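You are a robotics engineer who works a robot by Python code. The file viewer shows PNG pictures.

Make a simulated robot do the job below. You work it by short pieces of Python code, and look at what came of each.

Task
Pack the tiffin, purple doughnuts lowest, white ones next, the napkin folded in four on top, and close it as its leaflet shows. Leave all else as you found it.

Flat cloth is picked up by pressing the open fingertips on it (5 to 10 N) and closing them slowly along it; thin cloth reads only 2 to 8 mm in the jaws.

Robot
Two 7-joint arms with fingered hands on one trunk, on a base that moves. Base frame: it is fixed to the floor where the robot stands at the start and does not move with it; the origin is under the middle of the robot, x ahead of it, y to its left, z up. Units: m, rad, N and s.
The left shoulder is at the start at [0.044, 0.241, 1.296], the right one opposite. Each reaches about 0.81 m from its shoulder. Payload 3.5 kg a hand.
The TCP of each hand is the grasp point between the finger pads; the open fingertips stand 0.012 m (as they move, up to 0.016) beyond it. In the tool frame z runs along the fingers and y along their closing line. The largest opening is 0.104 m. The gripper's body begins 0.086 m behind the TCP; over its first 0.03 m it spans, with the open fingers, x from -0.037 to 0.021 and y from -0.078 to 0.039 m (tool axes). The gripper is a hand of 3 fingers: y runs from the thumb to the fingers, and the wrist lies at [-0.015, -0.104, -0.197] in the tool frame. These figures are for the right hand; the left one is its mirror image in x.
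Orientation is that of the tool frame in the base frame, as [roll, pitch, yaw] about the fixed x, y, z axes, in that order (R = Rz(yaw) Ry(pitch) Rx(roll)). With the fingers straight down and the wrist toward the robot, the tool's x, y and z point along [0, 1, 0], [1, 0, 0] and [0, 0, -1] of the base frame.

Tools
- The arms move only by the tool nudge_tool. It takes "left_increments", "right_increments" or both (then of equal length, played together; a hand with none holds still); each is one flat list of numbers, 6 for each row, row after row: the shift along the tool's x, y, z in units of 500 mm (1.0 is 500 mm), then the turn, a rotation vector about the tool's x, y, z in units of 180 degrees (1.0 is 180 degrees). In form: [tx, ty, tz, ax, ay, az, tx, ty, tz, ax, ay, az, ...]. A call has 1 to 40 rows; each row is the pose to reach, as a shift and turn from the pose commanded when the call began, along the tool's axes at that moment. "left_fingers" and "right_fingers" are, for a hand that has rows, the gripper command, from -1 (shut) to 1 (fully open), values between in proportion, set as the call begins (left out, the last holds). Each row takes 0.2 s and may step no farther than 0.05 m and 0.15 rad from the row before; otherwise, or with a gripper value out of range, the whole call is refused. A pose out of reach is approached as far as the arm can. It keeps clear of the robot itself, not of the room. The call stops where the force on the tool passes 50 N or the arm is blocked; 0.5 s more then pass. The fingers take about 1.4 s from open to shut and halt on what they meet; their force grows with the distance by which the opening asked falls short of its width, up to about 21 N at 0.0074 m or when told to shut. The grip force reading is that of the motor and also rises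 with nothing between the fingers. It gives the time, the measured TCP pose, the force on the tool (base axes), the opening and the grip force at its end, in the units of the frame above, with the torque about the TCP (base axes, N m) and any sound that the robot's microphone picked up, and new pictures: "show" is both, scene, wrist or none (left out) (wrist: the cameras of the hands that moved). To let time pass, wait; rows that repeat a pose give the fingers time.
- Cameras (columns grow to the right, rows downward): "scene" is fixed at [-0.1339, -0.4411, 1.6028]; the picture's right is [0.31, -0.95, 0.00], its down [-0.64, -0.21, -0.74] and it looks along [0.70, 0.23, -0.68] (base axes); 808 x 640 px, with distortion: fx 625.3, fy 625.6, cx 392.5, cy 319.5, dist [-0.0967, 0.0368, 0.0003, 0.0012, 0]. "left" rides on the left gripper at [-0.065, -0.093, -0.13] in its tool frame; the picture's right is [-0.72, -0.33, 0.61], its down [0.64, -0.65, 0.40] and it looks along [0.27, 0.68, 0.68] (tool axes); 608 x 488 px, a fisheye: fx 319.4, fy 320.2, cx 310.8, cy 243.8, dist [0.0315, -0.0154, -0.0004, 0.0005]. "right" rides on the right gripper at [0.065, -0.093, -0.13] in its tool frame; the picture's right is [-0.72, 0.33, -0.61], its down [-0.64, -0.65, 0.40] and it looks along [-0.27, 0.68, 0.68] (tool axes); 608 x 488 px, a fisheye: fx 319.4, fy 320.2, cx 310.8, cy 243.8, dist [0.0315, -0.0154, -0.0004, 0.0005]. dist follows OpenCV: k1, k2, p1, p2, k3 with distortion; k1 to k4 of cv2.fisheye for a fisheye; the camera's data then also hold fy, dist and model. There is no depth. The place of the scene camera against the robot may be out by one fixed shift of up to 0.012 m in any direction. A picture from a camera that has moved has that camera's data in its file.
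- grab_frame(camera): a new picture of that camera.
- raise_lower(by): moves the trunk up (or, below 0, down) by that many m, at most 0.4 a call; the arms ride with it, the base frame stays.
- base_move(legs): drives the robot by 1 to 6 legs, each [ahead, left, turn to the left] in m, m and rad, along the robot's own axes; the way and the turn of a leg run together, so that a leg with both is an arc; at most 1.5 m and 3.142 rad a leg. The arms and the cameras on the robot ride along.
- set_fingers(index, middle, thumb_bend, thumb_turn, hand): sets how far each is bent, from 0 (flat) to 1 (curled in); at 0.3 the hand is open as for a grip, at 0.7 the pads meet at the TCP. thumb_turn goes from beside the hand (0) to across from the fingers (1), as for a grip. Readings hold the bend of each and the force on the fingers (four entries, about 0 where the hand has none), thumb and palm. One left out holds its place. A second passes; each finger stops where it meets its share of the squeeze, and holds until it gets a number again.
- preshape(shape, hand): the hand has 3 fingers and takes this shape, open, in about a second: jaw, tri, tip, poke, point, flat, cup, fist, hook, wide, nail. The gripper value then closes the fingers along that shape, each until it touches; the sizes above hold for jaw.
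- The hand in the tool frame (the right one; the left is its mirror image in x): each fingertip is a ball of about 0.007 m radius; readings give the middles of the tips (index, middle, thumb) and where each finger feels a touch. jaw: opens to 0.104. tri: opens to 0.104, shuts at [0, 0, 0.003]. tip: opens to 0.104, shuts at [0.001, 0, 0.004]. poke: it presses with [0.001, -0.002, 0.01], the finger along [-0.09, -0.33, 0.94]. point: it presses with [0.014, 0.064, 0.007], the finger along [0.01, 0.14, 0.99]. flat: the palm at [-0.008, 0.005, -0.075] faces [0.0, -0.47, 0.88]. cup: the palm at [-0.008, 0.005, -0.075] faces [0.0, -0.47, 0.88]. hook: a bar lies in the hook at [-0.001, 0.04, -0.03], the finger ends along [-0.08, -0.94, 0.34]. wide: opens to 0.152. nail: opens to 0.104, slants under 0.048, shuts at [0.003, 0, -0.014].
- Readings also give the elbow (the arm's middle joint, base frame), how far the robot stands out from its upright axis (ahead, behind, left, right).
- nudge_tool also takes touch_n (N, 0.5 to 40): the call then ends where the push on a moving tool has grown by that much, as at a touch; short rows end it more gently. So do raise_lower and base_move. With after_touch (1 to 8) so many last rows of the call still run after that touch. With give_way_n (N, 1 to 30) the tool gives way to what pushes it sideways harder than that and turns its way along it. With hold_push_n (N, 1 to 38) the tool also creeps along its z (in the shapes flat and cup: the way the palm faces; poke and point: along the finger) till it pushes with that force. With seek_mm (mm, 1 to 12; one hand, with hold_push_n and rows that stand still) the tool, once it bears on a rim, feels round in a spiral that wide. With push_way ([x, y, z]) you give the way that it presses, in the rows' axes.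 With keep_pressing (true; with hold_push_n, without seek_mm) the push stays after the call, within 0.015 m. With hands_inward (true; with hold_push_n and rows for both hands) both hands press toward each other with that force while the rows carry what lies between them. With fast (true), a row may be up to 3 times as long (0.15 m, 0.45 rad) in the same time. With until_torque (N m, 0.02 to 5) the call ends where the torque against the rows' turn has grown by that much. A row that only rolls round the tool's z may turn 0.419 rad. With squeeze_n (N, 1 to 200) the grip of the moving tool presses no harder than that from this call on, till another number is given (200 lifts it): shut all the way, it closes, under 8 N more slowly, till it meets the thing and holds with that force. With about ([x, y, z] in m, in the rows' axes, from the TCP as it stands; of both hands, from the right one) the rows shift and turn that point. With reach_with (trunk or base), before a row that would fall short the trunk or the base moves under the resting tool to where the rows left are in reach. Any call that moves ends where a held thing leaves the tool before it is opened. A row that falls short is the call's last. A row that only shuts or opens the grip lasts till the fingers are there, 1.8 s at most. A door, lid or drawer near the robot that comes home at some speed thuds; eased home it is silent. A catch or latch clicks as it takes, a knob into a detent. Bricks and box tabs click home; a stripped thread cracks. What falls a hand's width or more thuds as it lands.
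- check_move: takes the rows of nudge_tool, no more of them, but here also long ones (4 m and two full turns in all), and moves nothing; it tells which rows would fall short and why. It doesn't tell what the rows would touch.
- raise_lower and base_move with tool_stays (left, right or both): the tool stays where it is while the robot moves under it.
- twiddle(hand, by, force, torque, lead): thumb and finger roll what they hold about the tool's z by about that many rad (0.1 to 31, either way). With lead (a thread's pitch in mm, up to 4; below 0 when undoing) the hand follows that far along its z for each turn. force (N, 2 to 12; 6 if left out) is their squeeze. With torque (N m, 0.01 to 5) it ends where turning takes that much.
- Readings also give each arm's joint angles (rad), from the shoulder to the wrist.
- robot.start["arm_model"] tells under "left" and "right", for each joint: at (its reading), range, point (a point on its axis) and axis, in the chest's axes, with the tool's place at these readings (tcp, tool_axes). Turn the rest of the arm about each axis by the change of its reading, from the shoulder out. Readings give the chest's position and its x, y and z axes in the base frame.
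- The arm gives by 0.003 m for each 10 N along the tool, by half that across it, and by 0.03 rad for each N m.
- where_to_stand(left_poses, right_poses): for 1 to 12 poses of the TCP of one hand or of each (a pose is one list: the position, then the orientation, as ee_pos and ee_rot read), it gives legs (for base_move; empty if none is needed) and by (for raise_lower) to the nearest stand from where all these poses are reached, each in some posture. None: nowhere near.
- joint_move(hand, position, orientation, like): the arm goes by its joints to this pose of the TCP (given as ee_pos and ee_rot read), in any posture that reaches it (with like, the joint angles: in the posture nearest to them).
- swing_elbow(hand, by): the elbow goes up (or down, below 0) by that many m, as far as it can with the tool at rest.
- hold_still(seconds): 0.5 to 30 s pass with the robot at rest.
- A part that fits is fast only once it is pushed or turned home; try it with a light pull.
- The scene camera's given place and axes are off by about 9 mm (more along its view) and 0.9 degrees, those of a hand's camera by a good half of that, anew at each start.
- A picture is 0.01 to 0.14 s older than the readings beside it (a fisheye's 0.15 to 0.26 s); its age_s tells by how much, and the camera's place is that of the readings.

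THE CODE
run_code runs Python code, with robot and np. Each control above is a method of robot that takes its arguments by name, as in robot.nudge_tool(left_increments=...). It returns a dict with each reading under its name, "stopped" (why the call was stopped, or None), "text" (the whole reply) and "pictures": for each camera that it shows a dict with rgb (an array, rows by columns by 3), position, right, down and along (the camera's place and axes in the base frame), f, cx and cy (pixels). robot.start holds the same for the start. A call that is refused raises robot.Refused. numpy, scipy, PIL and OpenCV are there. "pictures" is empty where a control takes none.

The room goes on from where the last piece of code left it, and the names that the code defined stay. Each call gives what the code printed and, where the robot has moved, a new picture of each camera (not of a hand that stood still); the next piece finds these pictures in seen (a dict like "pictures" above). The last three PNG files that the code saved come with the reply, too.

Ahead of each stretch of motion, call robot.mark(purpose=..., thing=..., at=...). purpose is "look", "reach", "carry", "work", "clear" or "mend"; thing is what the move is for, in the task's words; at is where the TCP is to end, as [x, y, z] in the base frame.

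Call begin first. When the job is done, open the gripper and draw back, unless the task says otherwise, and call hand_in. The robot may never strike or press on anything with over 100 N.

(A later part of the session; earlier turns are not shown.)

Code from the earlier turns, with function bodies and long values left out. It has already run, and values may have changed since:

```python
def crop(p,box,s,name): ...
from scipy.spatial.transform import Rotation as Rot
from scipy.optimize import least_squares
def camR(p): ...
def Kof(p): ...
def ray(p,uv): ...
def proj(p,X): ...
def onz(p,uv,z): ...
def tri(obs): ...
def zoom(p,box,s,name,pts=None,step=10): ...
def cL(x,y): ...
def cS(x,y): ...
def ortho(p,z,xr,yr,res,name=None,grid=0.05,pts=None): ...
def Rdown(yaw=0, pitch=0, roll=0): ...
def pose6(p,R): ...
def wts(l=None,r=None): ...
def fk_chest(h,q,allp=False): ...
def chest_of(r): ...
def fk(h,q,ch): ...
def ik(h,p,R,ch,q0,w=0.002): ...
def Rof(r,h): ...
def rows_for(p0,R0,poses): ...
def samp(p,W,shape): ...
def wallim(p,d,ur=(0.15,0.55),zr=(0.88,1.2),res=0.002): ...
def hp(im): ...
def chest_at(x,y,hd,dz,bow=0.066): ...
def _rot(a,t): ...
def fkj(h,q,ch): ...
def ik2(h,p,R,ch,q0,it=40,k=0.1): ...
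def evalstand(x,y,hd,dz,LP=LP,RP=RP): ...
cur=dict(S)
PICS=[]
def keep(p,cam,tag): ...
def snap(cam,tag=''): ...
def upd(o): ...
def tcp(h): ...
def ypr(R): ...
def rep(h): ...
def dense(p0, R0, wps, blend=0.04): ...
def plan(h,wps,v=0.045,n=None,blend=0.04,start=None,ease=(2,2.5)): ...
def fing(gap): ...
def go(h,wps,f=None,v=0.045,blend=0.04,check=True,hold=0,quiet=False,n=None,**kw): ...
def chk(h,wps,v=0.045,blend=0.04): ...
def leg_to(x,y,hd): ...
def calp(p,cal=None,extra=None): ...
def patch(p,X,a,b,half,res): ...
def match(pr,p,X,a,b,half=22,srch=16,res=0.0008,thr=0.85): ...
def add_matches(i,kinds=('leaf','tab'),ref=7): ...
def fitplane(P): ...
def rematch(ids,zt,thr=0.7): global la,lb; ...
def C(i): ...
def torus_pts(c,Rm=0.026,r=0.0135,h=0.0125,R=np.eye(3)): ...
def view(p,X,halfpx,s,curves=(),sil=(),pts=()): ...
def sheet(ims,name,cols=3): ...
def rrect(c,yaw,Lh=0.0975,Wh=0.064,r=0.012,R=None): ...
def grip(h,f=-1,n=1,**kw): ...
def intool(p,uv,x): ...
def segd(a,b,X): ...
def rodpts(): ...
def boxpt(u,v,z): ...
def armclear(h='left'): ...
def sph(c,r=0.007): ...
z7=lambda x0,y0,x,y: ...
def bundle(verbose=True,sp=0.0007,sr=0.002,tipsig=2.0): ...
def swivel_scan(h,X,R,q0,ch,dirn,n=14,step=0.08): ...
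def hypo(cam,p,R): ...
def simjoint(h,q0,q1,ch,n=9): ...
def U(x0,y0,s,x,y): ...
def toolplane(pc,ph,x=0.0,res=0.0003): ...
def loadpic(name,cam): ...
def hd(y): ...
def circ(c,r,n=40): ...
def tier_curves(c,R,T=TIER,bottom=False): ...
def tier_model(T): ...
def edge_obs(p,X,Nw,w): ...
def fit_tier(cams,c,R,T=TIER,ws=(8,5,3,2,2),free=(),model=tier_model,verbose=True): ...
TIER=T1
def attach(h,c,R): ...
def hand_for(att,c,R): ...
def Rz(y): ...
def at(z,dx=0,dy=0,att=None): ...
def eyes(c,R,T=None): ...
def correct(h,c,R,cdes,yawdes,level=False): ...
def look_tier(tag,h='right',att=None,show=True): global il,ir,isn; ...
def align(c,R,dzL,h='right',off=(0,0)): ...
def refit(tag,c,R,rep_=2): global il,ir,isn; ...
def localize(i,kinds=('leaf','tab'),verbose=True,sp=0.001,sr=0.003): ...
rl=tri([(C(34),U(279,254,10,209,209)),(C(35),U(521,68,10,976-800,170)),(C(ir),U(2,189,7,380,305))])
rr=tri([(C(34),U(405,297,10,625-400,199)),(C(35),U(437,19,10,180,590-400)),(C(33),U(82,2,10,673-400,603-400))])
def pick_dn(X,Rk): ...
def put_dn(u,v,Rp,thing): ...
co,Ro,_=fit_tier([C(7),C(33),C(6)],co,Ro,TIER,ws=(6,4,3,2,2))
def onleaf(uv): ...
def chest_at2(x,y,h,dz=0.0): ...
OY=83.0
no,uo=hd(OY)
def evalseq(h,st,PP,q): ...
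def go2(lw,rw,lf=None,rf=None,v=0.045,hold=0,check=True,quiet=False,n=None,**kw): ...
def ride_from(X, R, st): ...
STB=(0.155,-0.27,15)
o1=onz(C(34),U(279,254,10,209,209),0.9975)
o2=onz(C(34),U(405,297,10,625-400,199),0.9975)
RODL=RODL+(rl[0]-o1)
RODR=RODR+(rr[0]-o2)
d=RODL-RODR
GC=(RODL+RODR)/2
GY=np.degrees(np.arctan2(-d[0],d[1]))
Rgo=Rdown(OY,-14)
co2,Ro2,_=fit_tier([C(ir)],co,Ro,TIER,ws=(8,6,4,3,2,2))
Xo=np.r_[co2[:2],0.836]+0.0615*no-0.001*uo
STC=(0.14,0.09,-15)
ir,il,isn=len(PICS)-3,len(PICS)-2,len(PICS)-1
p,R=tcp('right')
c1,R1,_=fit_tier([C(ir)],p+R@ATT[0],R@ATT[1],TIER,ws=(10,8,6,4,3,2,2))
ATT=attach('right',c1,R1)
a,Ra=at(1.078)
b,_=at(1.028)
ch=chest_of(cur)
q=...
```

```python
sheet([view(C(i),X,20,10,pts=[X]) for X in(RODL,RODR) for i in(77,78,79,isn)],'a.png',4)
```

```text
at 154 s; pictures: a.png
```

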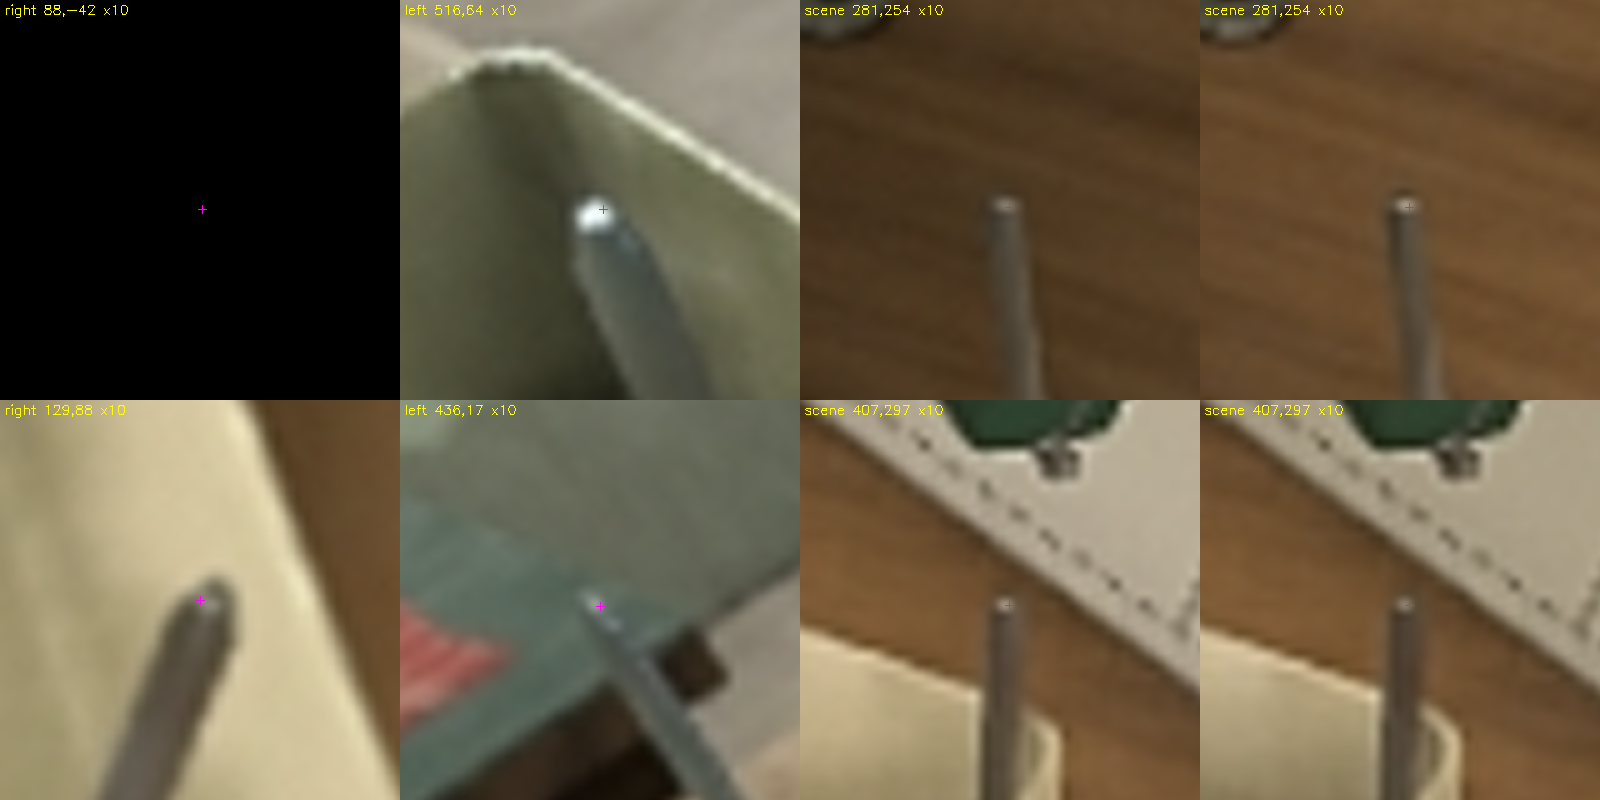

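```python
def fit_rods(oL,oR):
    def f(x):
        u=hd(x[3])[1]; return np.concatenate([(proj(p,x[:3]+s*0.11*u)-uv)*np.linalg.norm(x[:3]-p['position'])/p['f']*1000 for s,o in((1,oL),(-1,oR)) for p,uv in o])
    s=least_squares(f,np.r_[GC,GY],x_scale=[.001,.001,.001,.5]); print('rods',s.x,s.fun.round(1)); u=hd(s.x[3])[1]
    return s.x[:3]+0.11*u,s.x[:3]-0.11*u,s.x[:3],s.x[3]
RODL,RODR,GC,GY=fit_rods([(C(78),U(516,64,10,197,218)),(C(79),U(281,254,10,205,209))],[(C(77),U(129,88,10,214,197)),(C(78),U(436,17,10,196,203)),(C(79),U(407,297,10,205,207))])
robot.mark(purpose='carry',thing='orange tier',at=list(map(float,at(0.972)[0])))
p,R=tcp('right'); a,Ra=at(1.078); b,_=at(1.024)
go('right',[(np.r_[p[0]+0.05,p[1]+0.03,a[2]-0.005],Rdown(12,-14),0.05),(a,Ra,0.02),(b,Ra)],v=0.033)
print(cur['right_fingertips'])
def look2(tag,cams=('right','scene'),h='right',model=tier_model,T=None,curves=tier_curves,show=True):
    global IX
    T=T or TIER; IX=[]
    for c in cams: snap(c,tag); IX.append(len(PICS)-1); localize(IX[-1],kinds=KINDS)
    p,R=tcp(h); c,R_=p+R@ATT[0],R@ATT[1]
    for k,ws in enumerate([(12,8,6,4,3,2),(6,4,3,2,2)]): c,R_,_=fit_tier([C(i) for i in IX],c,R_,T,ws=ws,model=model,verbose=k==1)
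    fit_tier([C(IX[0])],c,R_,T,ws=(3,2,2),model=model)
    e=eyes(c,R_,T); print('eye-rod',[(a-r).round(4) for a,r in zip(e,(RODL,RODR))]); cv=curves(c,R_,T)
    if show: sheet([view(C(IX[0]),e[0],(45,45),7,curves=cv,pts=[RODL]),view(C(IX[0]),e[1],(45,45),7,curves=cv,pts=[RODR]),view(C(IX[0]),(230,300),(230,190),1.37,curves=cv),view(C(IX[-1]),e[0],(30,30),10.5,curves=cv,pts=[RODL]),view(C(IX[-1]),e[1],(30,30),10.5,curves=cv,pts=[RODR]),view(C(IX[-1]),c,(90,90),3.5,curves=cv)],'a.png',3)
    return c,R_
KINDS=('leaf','tab')
c2,R2=look2('orange hover')
```

```text
rods [ 0.5317 -0.1875  0.9976 -9.2833] [ 0.6  0.  -0.2 -1.3 -0.7  0.5  0.   0.5  1.  -0.6]
right t=158.2 stop: None | p [ 0.5947 -0.2003  1.0016] ypr [ -9.51 -12.9    3.53] F [0.2, 0.1, -2.2] M [-0.03, -0.13, 0.01] gap 0.0 grip 20.8 ff [13.2, 6.8, 0.0, 0.0, 20.0, 0.0] elbow [0.3207, -0.3664, 1.1158] q [ 1.24  0.65 -0.94  1.8   0.99 -1.65  0.85]
    ["right joints allow a turn about the tool's z of: [2.269, -2.094]"]
[[0.006, 0.0031, 0.0033], [-0.0122, 0.0035, 0.0034], [-0.0003, -0.0088, 0.0033]]
localize 96 right 75 med 0.14 [ 0.001  -0.0001 -0.0002 -0.0003  0.0007 -0.0031]
fit c [ 0.5326 -0.1839  1.0245] yaw,pitch,roll [-11.37   0.52  -1.51] n [78, 57] med 0.25 {}
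fit c [ 0.5326 -0.1839  1.0245] yaw,pitch,roll [-11.35   0.53  -1.52] n [78] med 0.26 {}
eye-rod [array([0.0047, 0.0027, 0.0164]), array([-0.0031,  0.0042,  0.0222])]
at 158 s; pictures: scene, right, a.png
```

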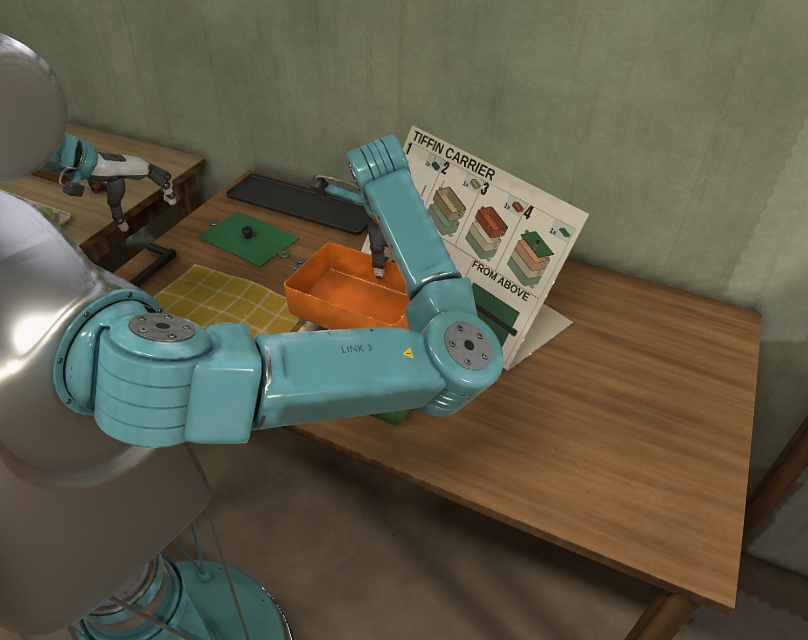

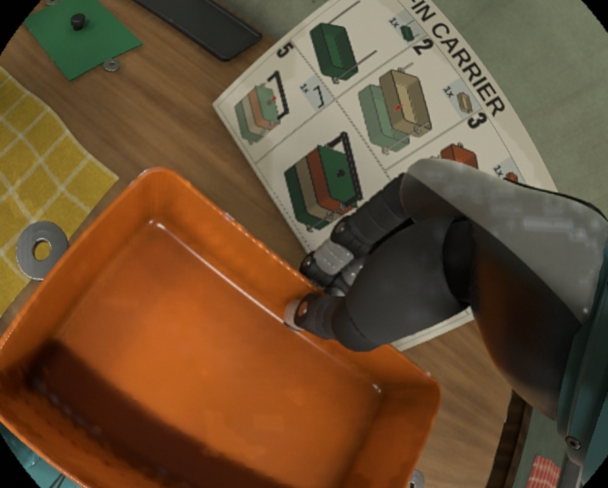

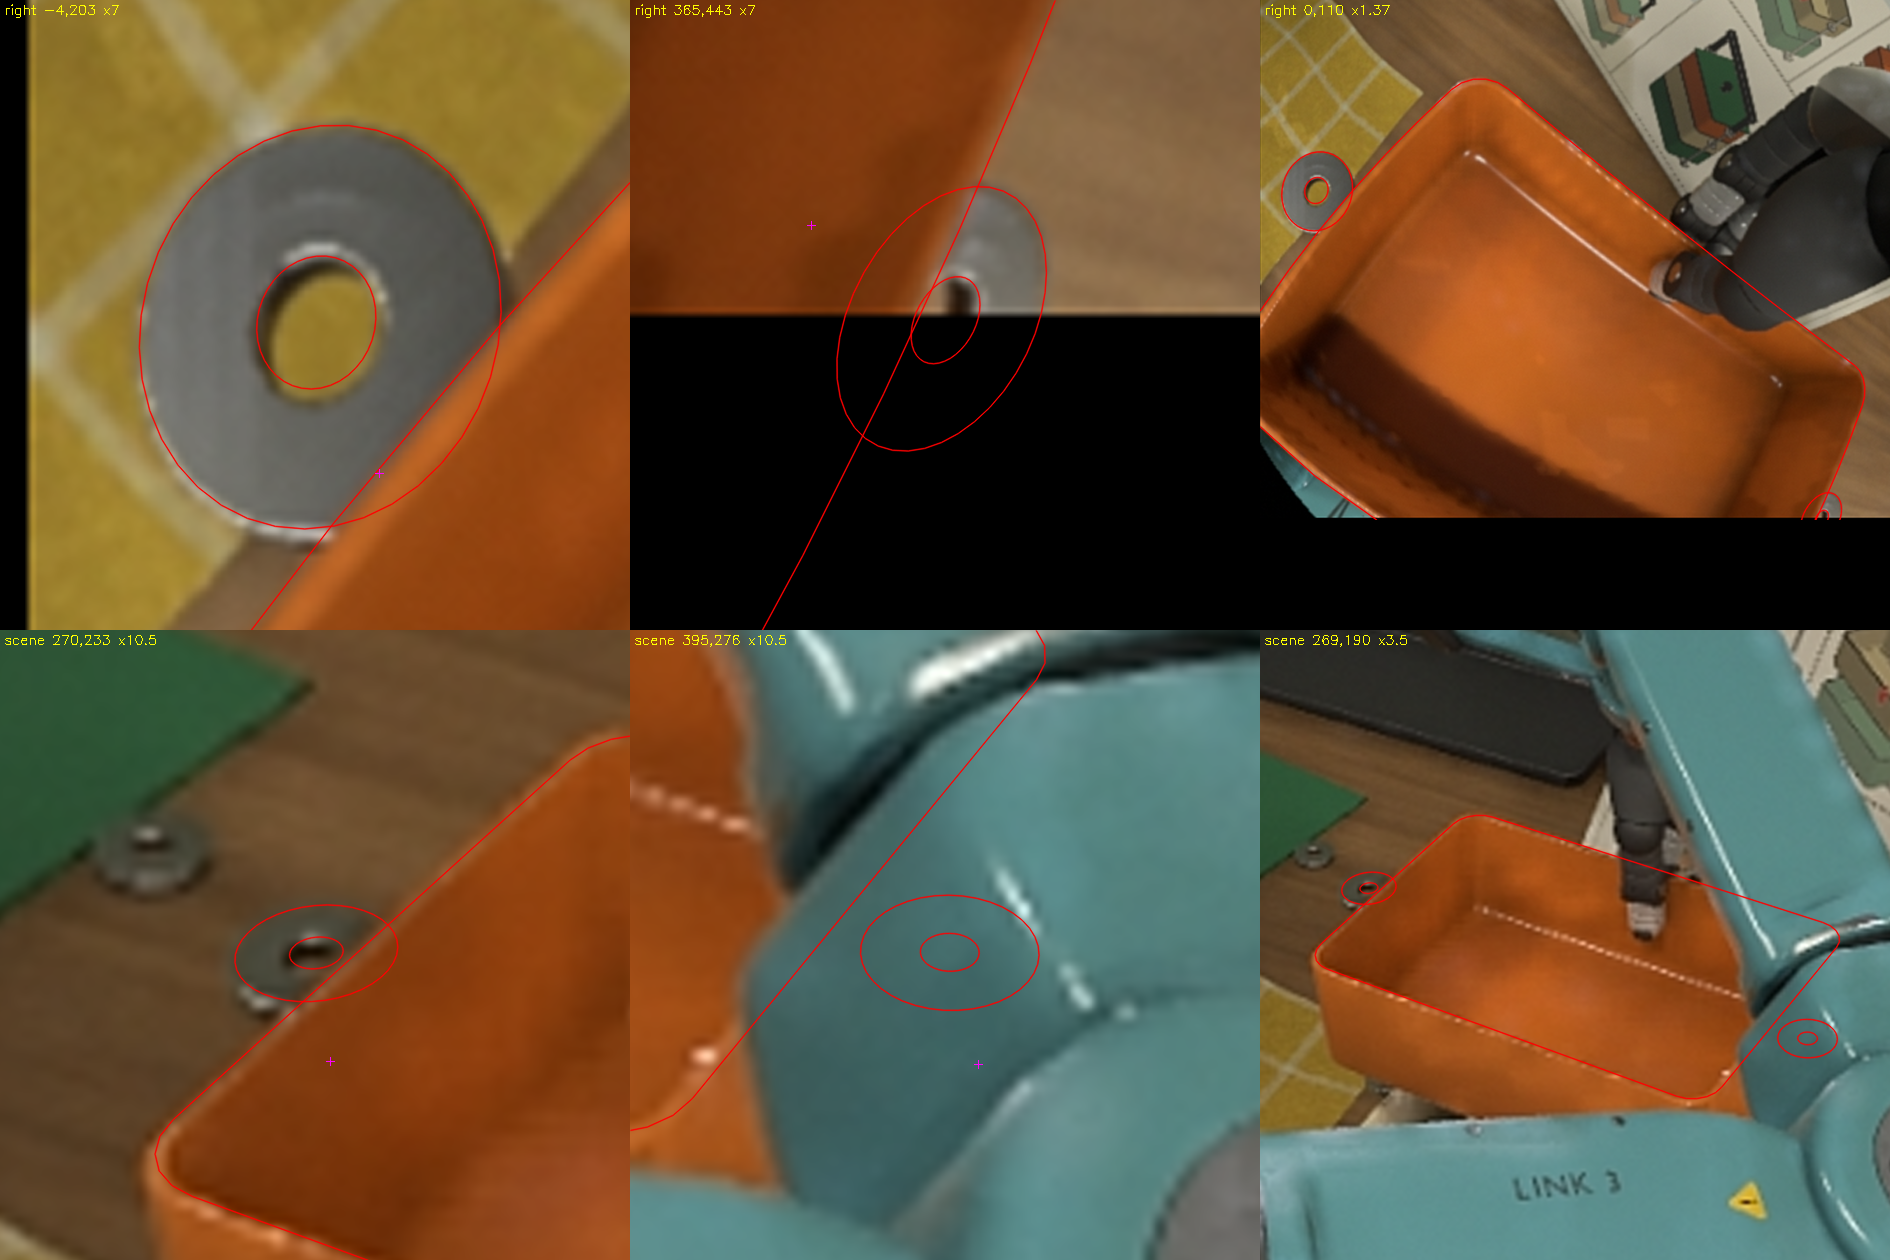

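```python
ATT=attach('right',c2,R2)
robot.mark(purpose='work',thing='orange tier onto the rods',at=[0.595,-0.2,0.95])
X,Rh=align(c2,R2,0.0145)
go('right',[(X,Rh)],n=3,check=False); print(cur['right_fingertips'])
c3,R3=look2('orange hover2')
```

```text
right t=159.3 stop: None | p [ 0.5945 -0.2005  1.0012] ypr [ -7.39 -12.96   3.29] F [-0.5, -0.2, -2.5] M [-0.01, -0.14, -0.01] gap 0.0 grip 21.3 ff [14.0, 7.2, 0.0, 0.1, 21.3, 0.0] elbow [0.3205, -0.3698, 1.1146] q [ 1.23  0.65 -0.94  1.8   1.   -1.64  0.8 ]
    ["right joints allow a turn about the tool's z of: [2.269, -2.094]"]
[[0.0061, 0.0033, 0.0035], [-0.01, 0.0041, 0.0045], [-0.0003, -0.0088, 0.0033]]
localize 98 right 72 med 0.14 [ 0.0013  0.001  -0.0006  0.0018  0.0016 -0.0029]
fit c [ 0.5311 -0.1895  1.0227] yaw,pitch,roll [-7.99  0.04 -0.23] n [78, 58] med 0.25 {}
fit c [ 0.5311 -0.1897  1.0229] yaw,pitch,roll [-8.02  0.07 -0.06] n [78] med 0.23 {}
eye-rod [array([-0.003 , -0.0016,  0.017 ]), array([ 0.0019, -0.0024,  0.0179])]
at 159 s; pictures: scene, a.png
```

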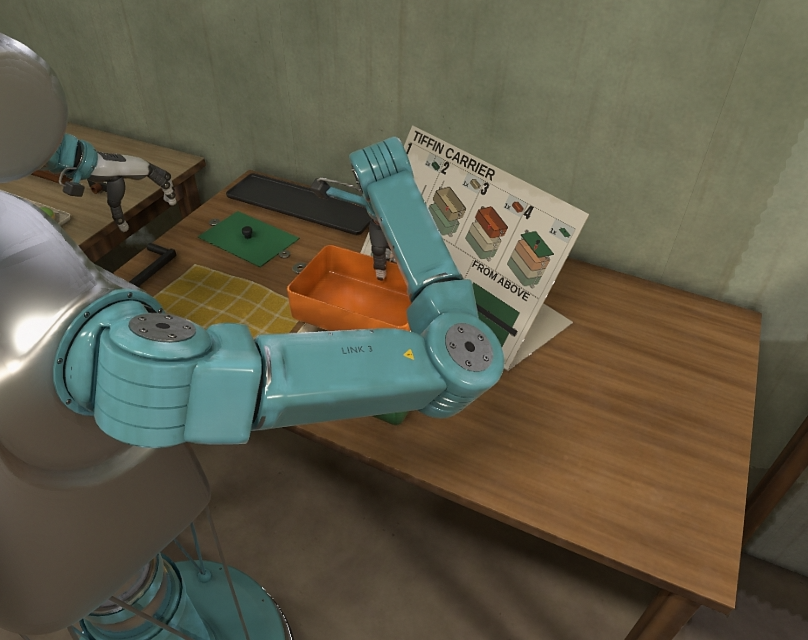

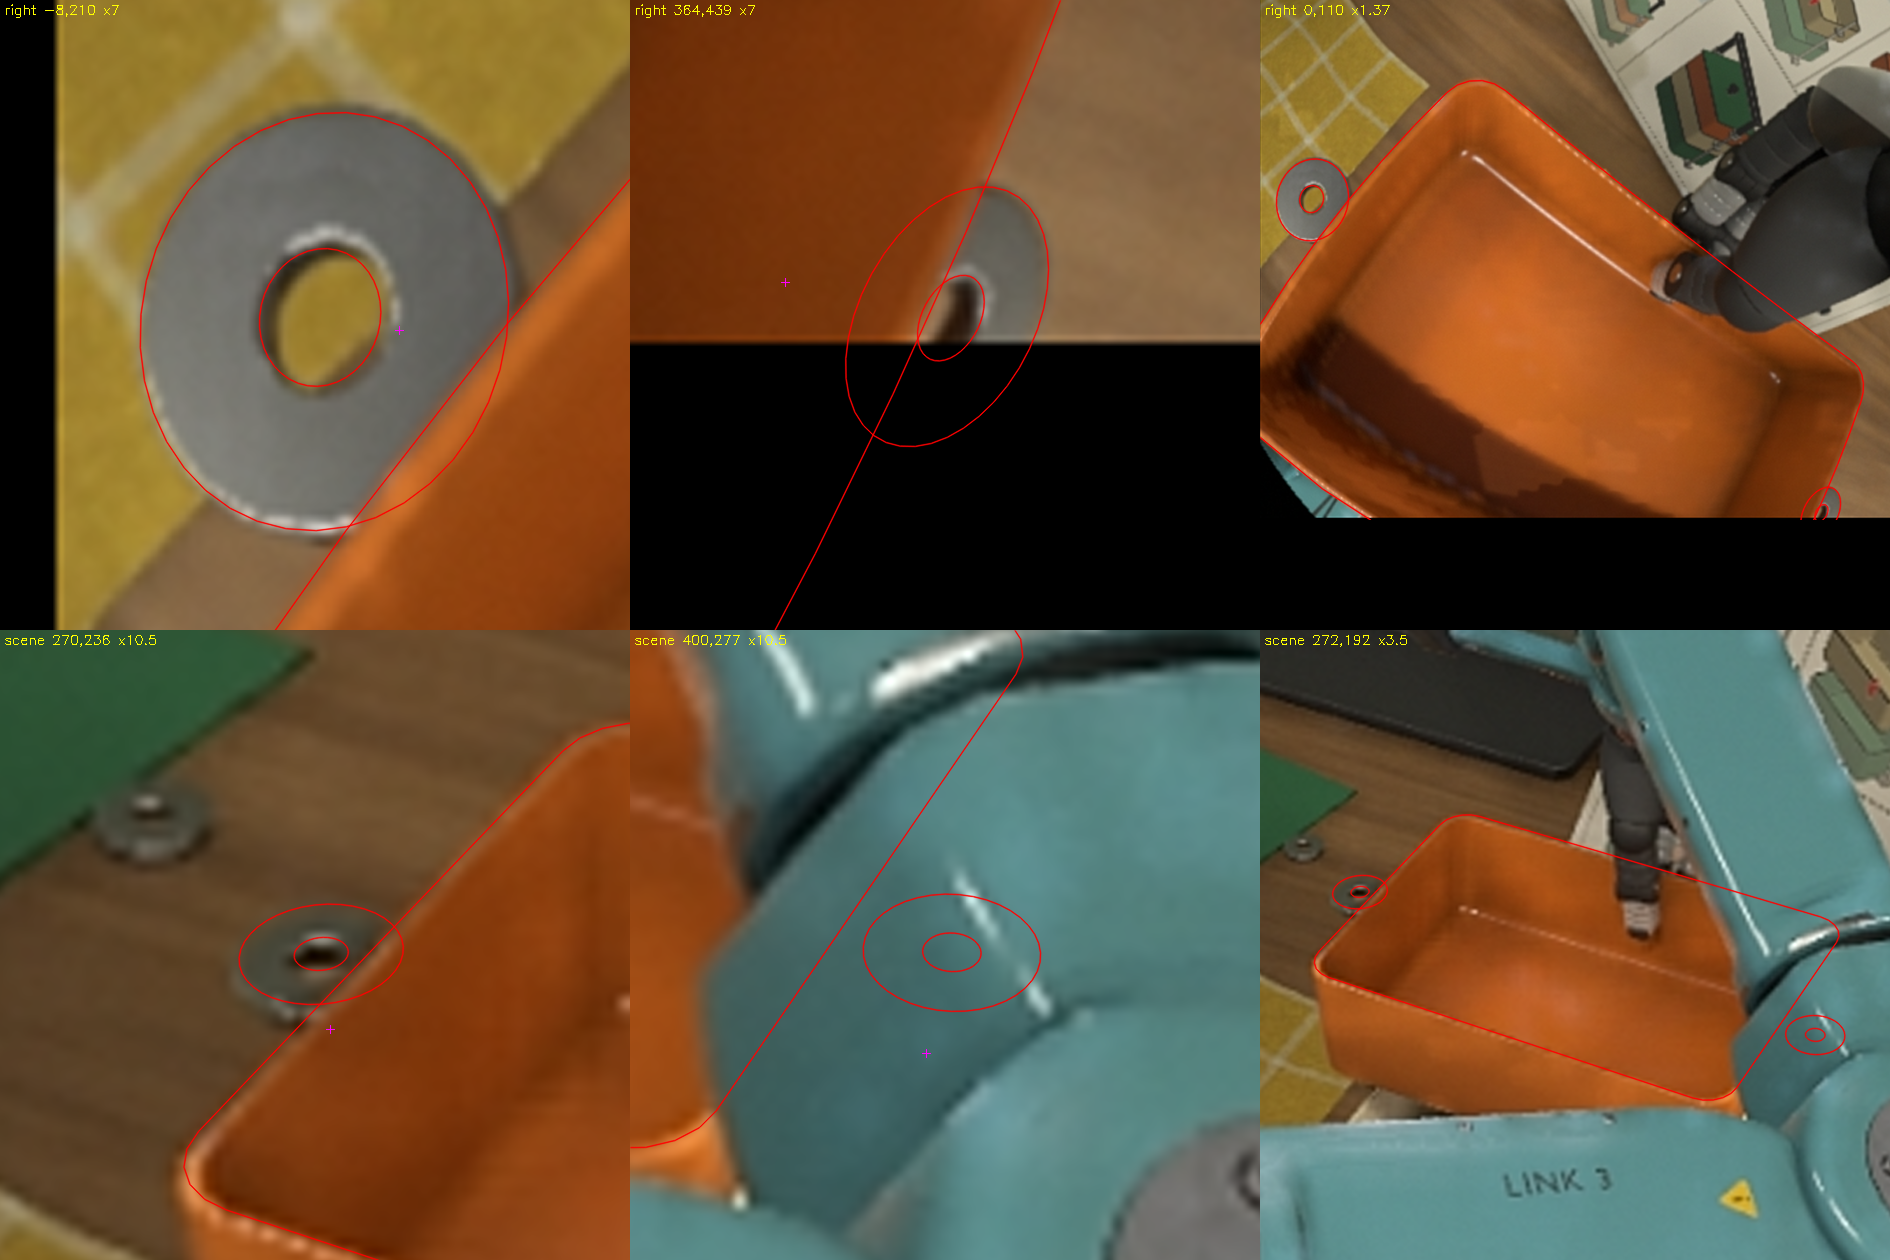

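```python
print(c3,ypr(R3)); rep('right')
```

```text
[ 0.5311 -0.1895  1.0227] [  82.01   -0.23 -179.96]
right t=159.3 stop: None | p [ 0.5945 -0.2005  1.0012] ypr [ -7.39 -12.96   3.29] F [-0.5, -0.2, -2.5] M [-0.01, -0.14, -0.01] gap 0.0 grip 21.3 ff [14.0, 7.2, 0.0, 0.1, 21.3, 0.0] elbow [0.3205, -0.3698, 1.1146] q [ 1.23  0.65 -0.94  1.8   1.   -1.64  0.8 ]
    ["right joints allow a turn about the tool's z of: [2.269, -2.094]"]
at 159 s; pictures: none, as the robot has not moved
```

```python
robot.mark(purpose='work',thing='orange tier onto the rods',at=[0.595,-0.2,0.97])
ATT=attach('right',c3,R3); X,Rh=align(c3,R3,0.0135); Rh=Rz(-0.5)@Rh; p,R=tcp('right')
from scipy.spatial.transform import Slerp
Rm=Slerp([0,1],Rot.from_matrix([R,Rh]))(0.5).as_matrix()
ps=[((p+X)/2,Rm),(X,Rh)]+[(X-np.array([0,0,z]),Rh) for z in (.002,.006,.010,.014,.018,.022,.026)]
print(X,ypr(Rh))
o=upd(robot.nudge_tool(right_increments=rows_for(p,R,ps),touch_n=4)); rep('right')
c4,R4=look2('orange on rods')
```

```text
[ 0.5948 -0.1999  0.9977] [ -9.18 -12.96   3.29]
right t=161.5 stop: None | p [ 0.5949 -0.2014  0.9712] ypr [ -9.18 -13.02   3.18] F [-0.1, -0.3, -2.5] M [-0.02, -0.15, -0.03] gap 0.0 grip 21.4 ff [13.8, 7.3, 0.0, 0.1, 21.2, 0.0] elbow [0.311, -0.3653, 1.1012] q [ 1.18  0.65 -0.97  1.8   0.94 -1.59  0.84]
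    ["right joints allow a turn about the tool's z of: [2.269, -2.094]"]
localize 100 right 73 med 0.15 [ 0.0008 -0.0006  0.0011 -0.0011  0.0007 -0.0019]
fit c [ 0.5322 -0.1881  0.9949] yaw,pitch,roll [-9.31 -0.11 -0.27] n [79, 62] med 0.26 {}
fit c [ 0.5322 -0.1883  0.995 ] yaw,pitch,roll [-9.31 -0.15 -0.11] n [79] med 0.23 {}
eye-rod [array([ 0.0006, -0.0006, -0.0109]), array([ 0.0005, -0.0006, -0.0099])]
at 162 s; pictures: scene, right, a.png
```

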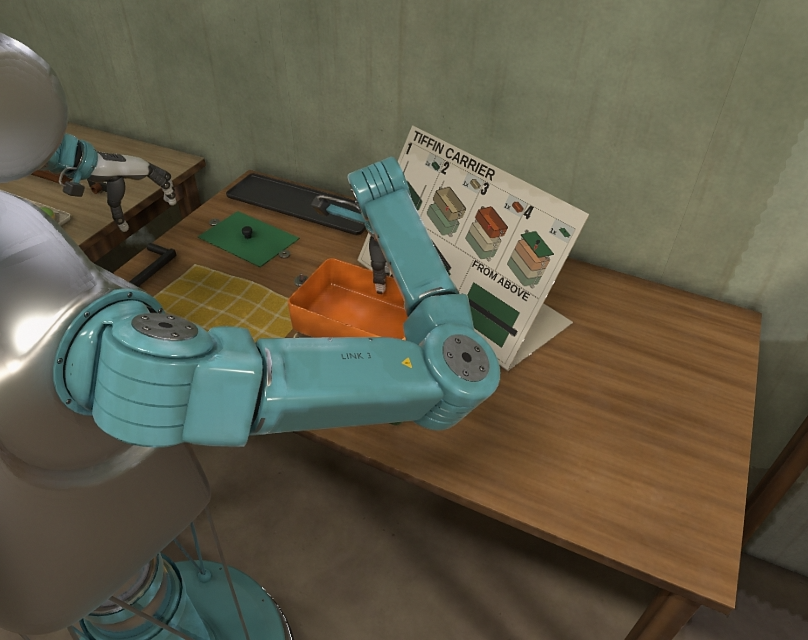

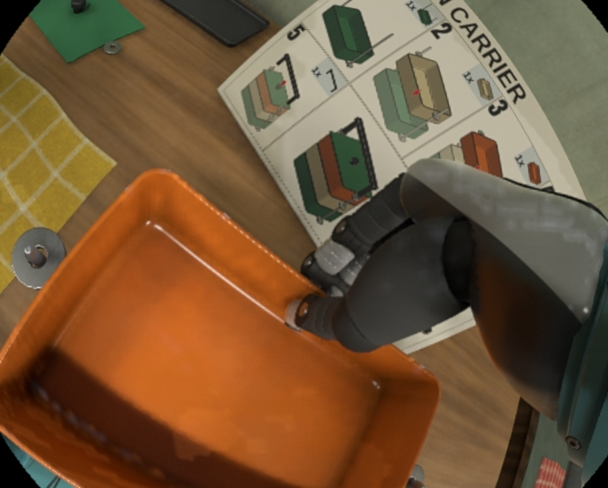

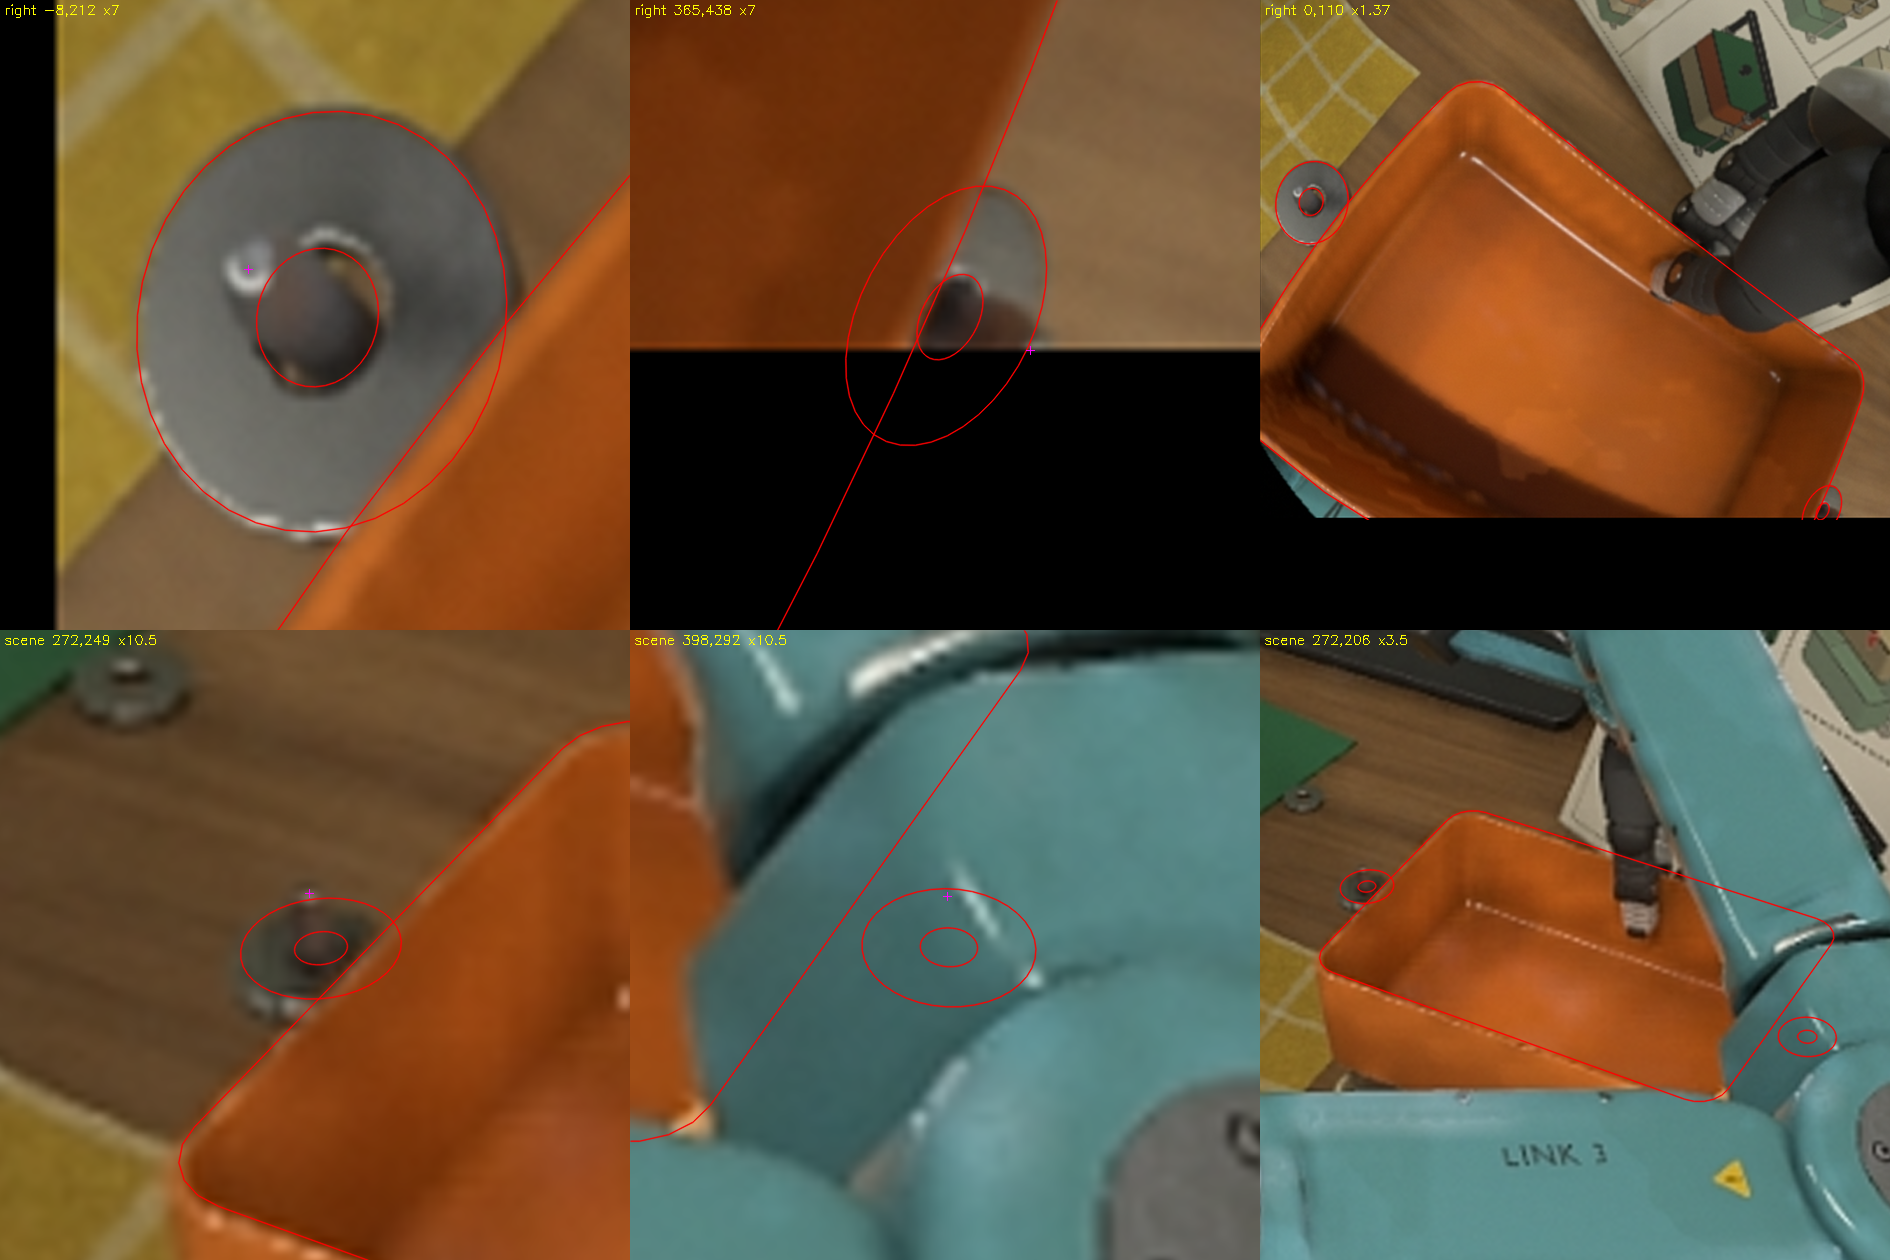

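```python
p,R=tcp('right'); X=p+np.array([-0.0002,0.0007,0])
ps=[(X-np.array([0,0,z]),R) for z in (.005,.010,.015,.019,.022,.024,.026,.028)]
o=upd(robot.nudge_tool(right_increments=rows_for(p,R,ps),touch_n=5)); rep('right')
c5,R5=look2('orange seated')
```

```text
right t=163.5 stop: stopped in row 7 (right hand): the force on the tool changed by as much as was asked; the commanded pose now lies on the row's line, as far along as the tool got | p [ 0.5955 -0.2003  0.9497] ypr [ -9.18 -13.02   3.18] F [0.5, -0.9, 0.4] M [0.01, -0.09, 0.0] gap 0.0 grip 20.5 ff [15.0, 7.3, 0.0, 0.0, 20.7, 0.0] elbow [0.3102, -0.365, 1.0914] q [ 1.14  0.65 -0.98  1.79  0.9  -1.55  0.83]
    ["right joints allow a turn about the tool's z of: [2.269, -2.094]", "stopped in row 7 (right hand): the force on the tool changed by as much as was asked; the commanded pose now lies on the row's line, as far along as the tool got"]
localize 102 right 74 med 0.14 [ 0.0001 -0.0003 -0.0008 -0.0013  0.0019 -0.0006]
fit c [ 0.5318 -0.1889  0.974 ] yaw,pitch,roll [-9.41  0.72 -0.04] n [77, 57] med 0.25 {}
fit c [ 0.5319 -0.1889  0.9741] yaw,pitch,roll [-9.43  0.8  -0.01] n [77] med 0.23 {}
eye-rod [array([ 0.0003, -0.0014, -0.0313]), array([-0.0002, -0.0013, -0.0312])]
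at 163 s; pictures: scene, right, a.png
```

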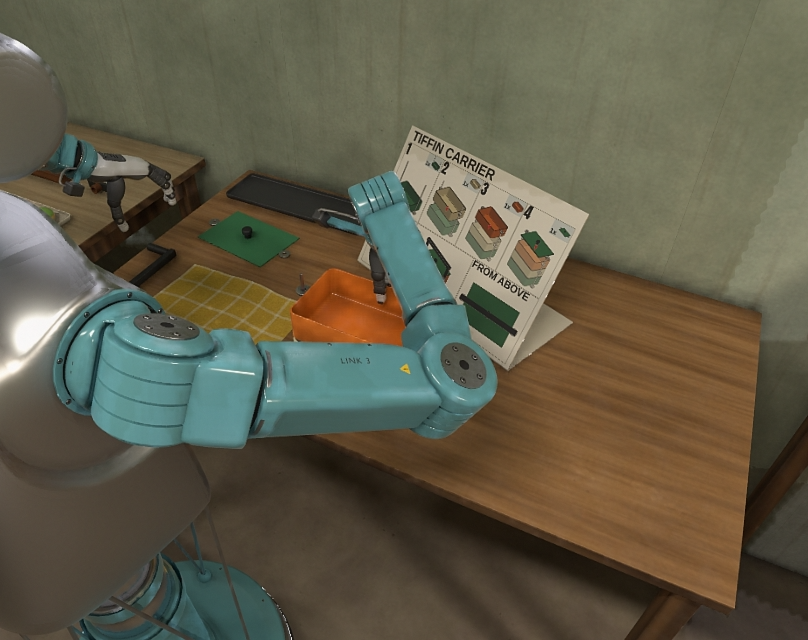

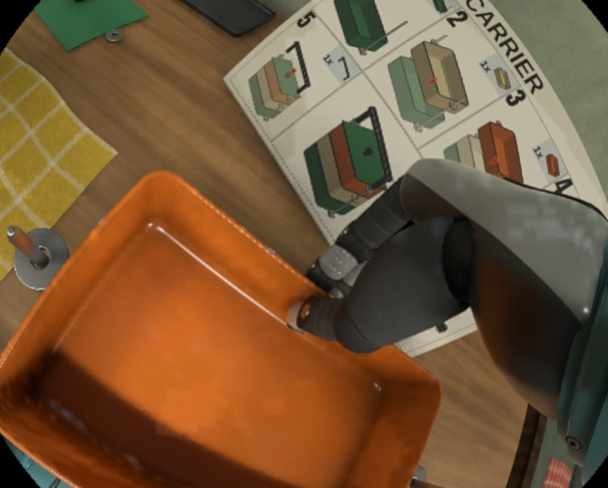

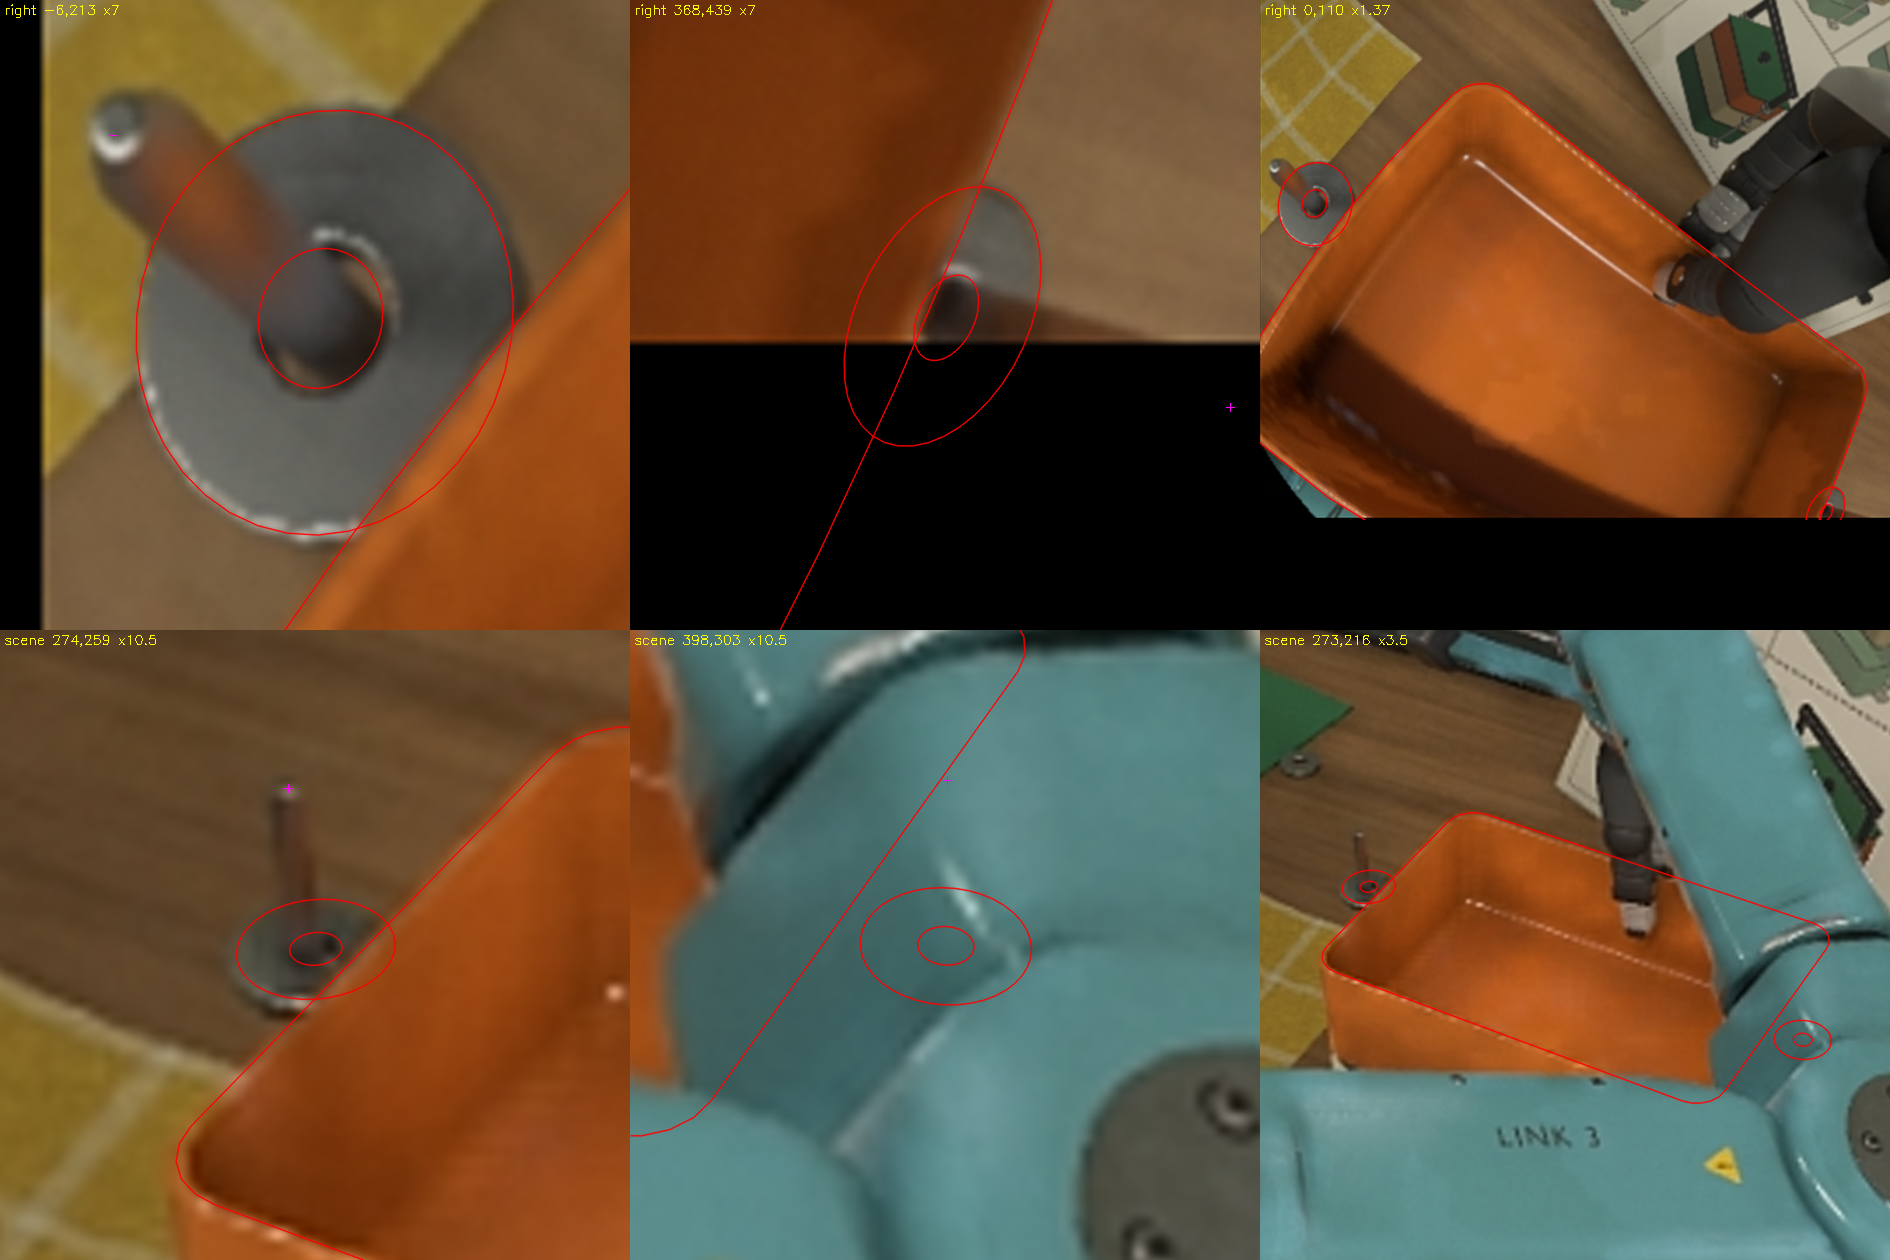

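```python
p,R=tcp('right')
robot.mark(purpose='clear',thing='orange tier',at=list(p+[0,0,0.085]))
grip('right',-0.5,n=1)
p,R=tcp('right')
go('right',[(p+[0,0,0.085],R)],v=0.03)
snap('right','after orange'); i=len(PICS)-1; localize(i,kinds=KINDS); snap('scene','after orange'); j=len(PICS)-1; localize(j,kinds=KINDS); snap('left','after orange')
c6,R6,_=fit_tier([C(i),C(j)],c5,R5,TIER,ws=(6,4,3,2,2))
print(i,j)
```

```text
right t=165.1 stop: None | p [ 0.5953 -0.2004  0.9496] ypr [ -9.31 -13.25   3.06] F [-0.5, -0.2, -0.5] M [0.0, 0.0, -0.03] gap 0.039 grip 0.0 ff [0.0, 0.0, 0.0, 0.1, 0.1, 0.1] elbow [0.3095, -0.3629, 1.0946] q [ 1.14  0.65 -0.98  1.79  0.9  -1.55  0.83]
    ["right joints allow a turn about the tool's z of: [2.269, -2.094]"]
   tips [[0.0064, 0.0257, 0.0045], [-0.0109, 0.0261, 0.0038], [0.0, -0.0262, 0.003]]
right t=166.4 stop: None | p [ 0.5946 -0.2008  1.035 ] ypr [ -9.31 -13.25   3.06] F [0.3, -0.1, 0.2] M [0.0, 0.0, 0.02] gap 0.0388 grip 0.2 ff [0.0, 0.1, 0.0, 0.0, 0.1, 0.1] elbow [0.3281, -0.3652, 1.129] q [ 1.29  0.63 -0.9   1.8   1.03 -1.73  0.83]
    ["right joints allow a turn about the tool's z of: [2.094, -2.094]"]
localize 104 right 77 med 0.16 [ 0.0004  0.0002 -0.0023  0.0009  0.0015 -0.0029]
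fit c [ 0.5307 -0.188   0.9739] yaw,pitch,roll [-9.39  0.23 -0.25] n [103, 54] med 0.24 {}
104 105
at 166 s; pictures: scene, right
```

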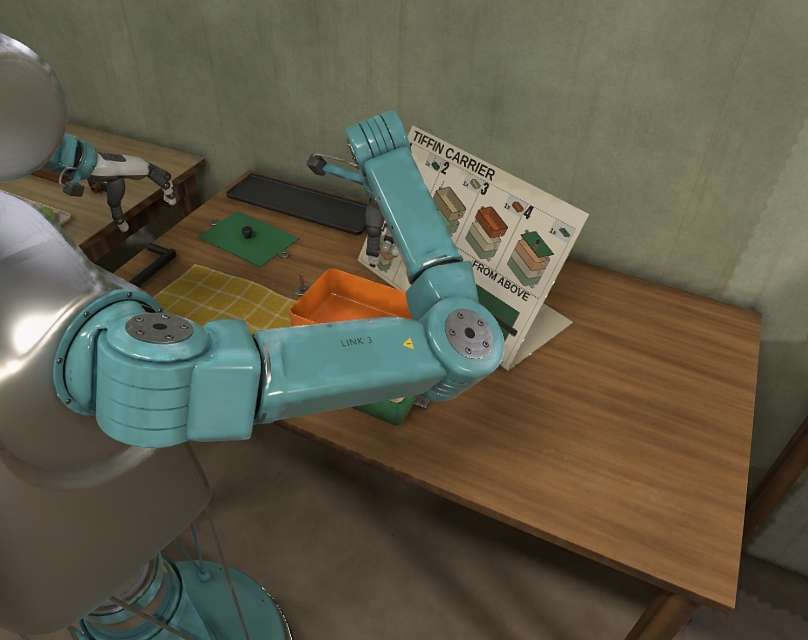

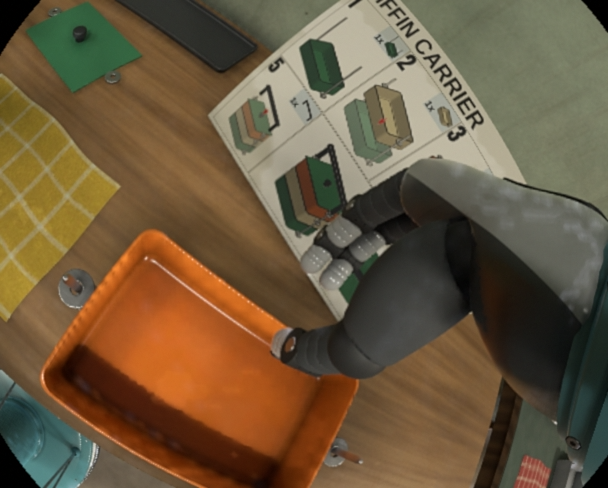

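```python
print([(k,PICS[k].get('cam'),PICS[k].get('tag')) for k in range(len(PICS))][:30])
localize(106,kinds=KINDS)
from PIL import Image
Image.fromarray(PICS[106]['rgb']).resize((1216,976),Image.BICUBIC).save('l.png')
ortho(C(106),0.799,(0.42,0.95),(-0.1,0.48),0.0005,'o.png',grid=0.05)
```

```text
[(0, 'scene', 'start'), (1, 'left', 'start'), (2, 'right', 'start'), (3, 'left', 'out'), (4, 'scene', 'out'), (5, 'left', 'A0'), (6, 'right', 'A0'), (7, 'scene', 'A0'), (8, 'left', 'over p1'), (9, 'scene', 'over p1'), (10, 'left', 'p1 held'), (11, 'scene', 'p1 held'), (12, 'left', 'p1 over box'), (13, 'right', 'p1 over box'), (14, 'scene', 'p1 over box'), (15, 'left', 'p1 lift'), (16, 'scene', 'p1 lift'), (17, 'left', 'p1 over box'), (18, 'right', 'p1 over box'), (19, 'scene', 'p1 over box'), (20, 'left', 'p1 down'), (21, 'scene', 'p1 down'), (22, 'left', 'over p2'), (23, 'scene', 'over p2'), (24, 'left', 'p2 a'), (25, 'scene', 'p2 a'), (26, 'left', 'p2 b'), (27, 'left', 'p2 over box'), (28, 'scene', 'p2 over box'), (29, 'left', 'wait1')]
localize 106 left 72 med 0.15 [ 0.0013 -0.0003 -0.0006  0.0009 -0.0007  0.0007]
at 166 s; pictures: l.png, o.png
```

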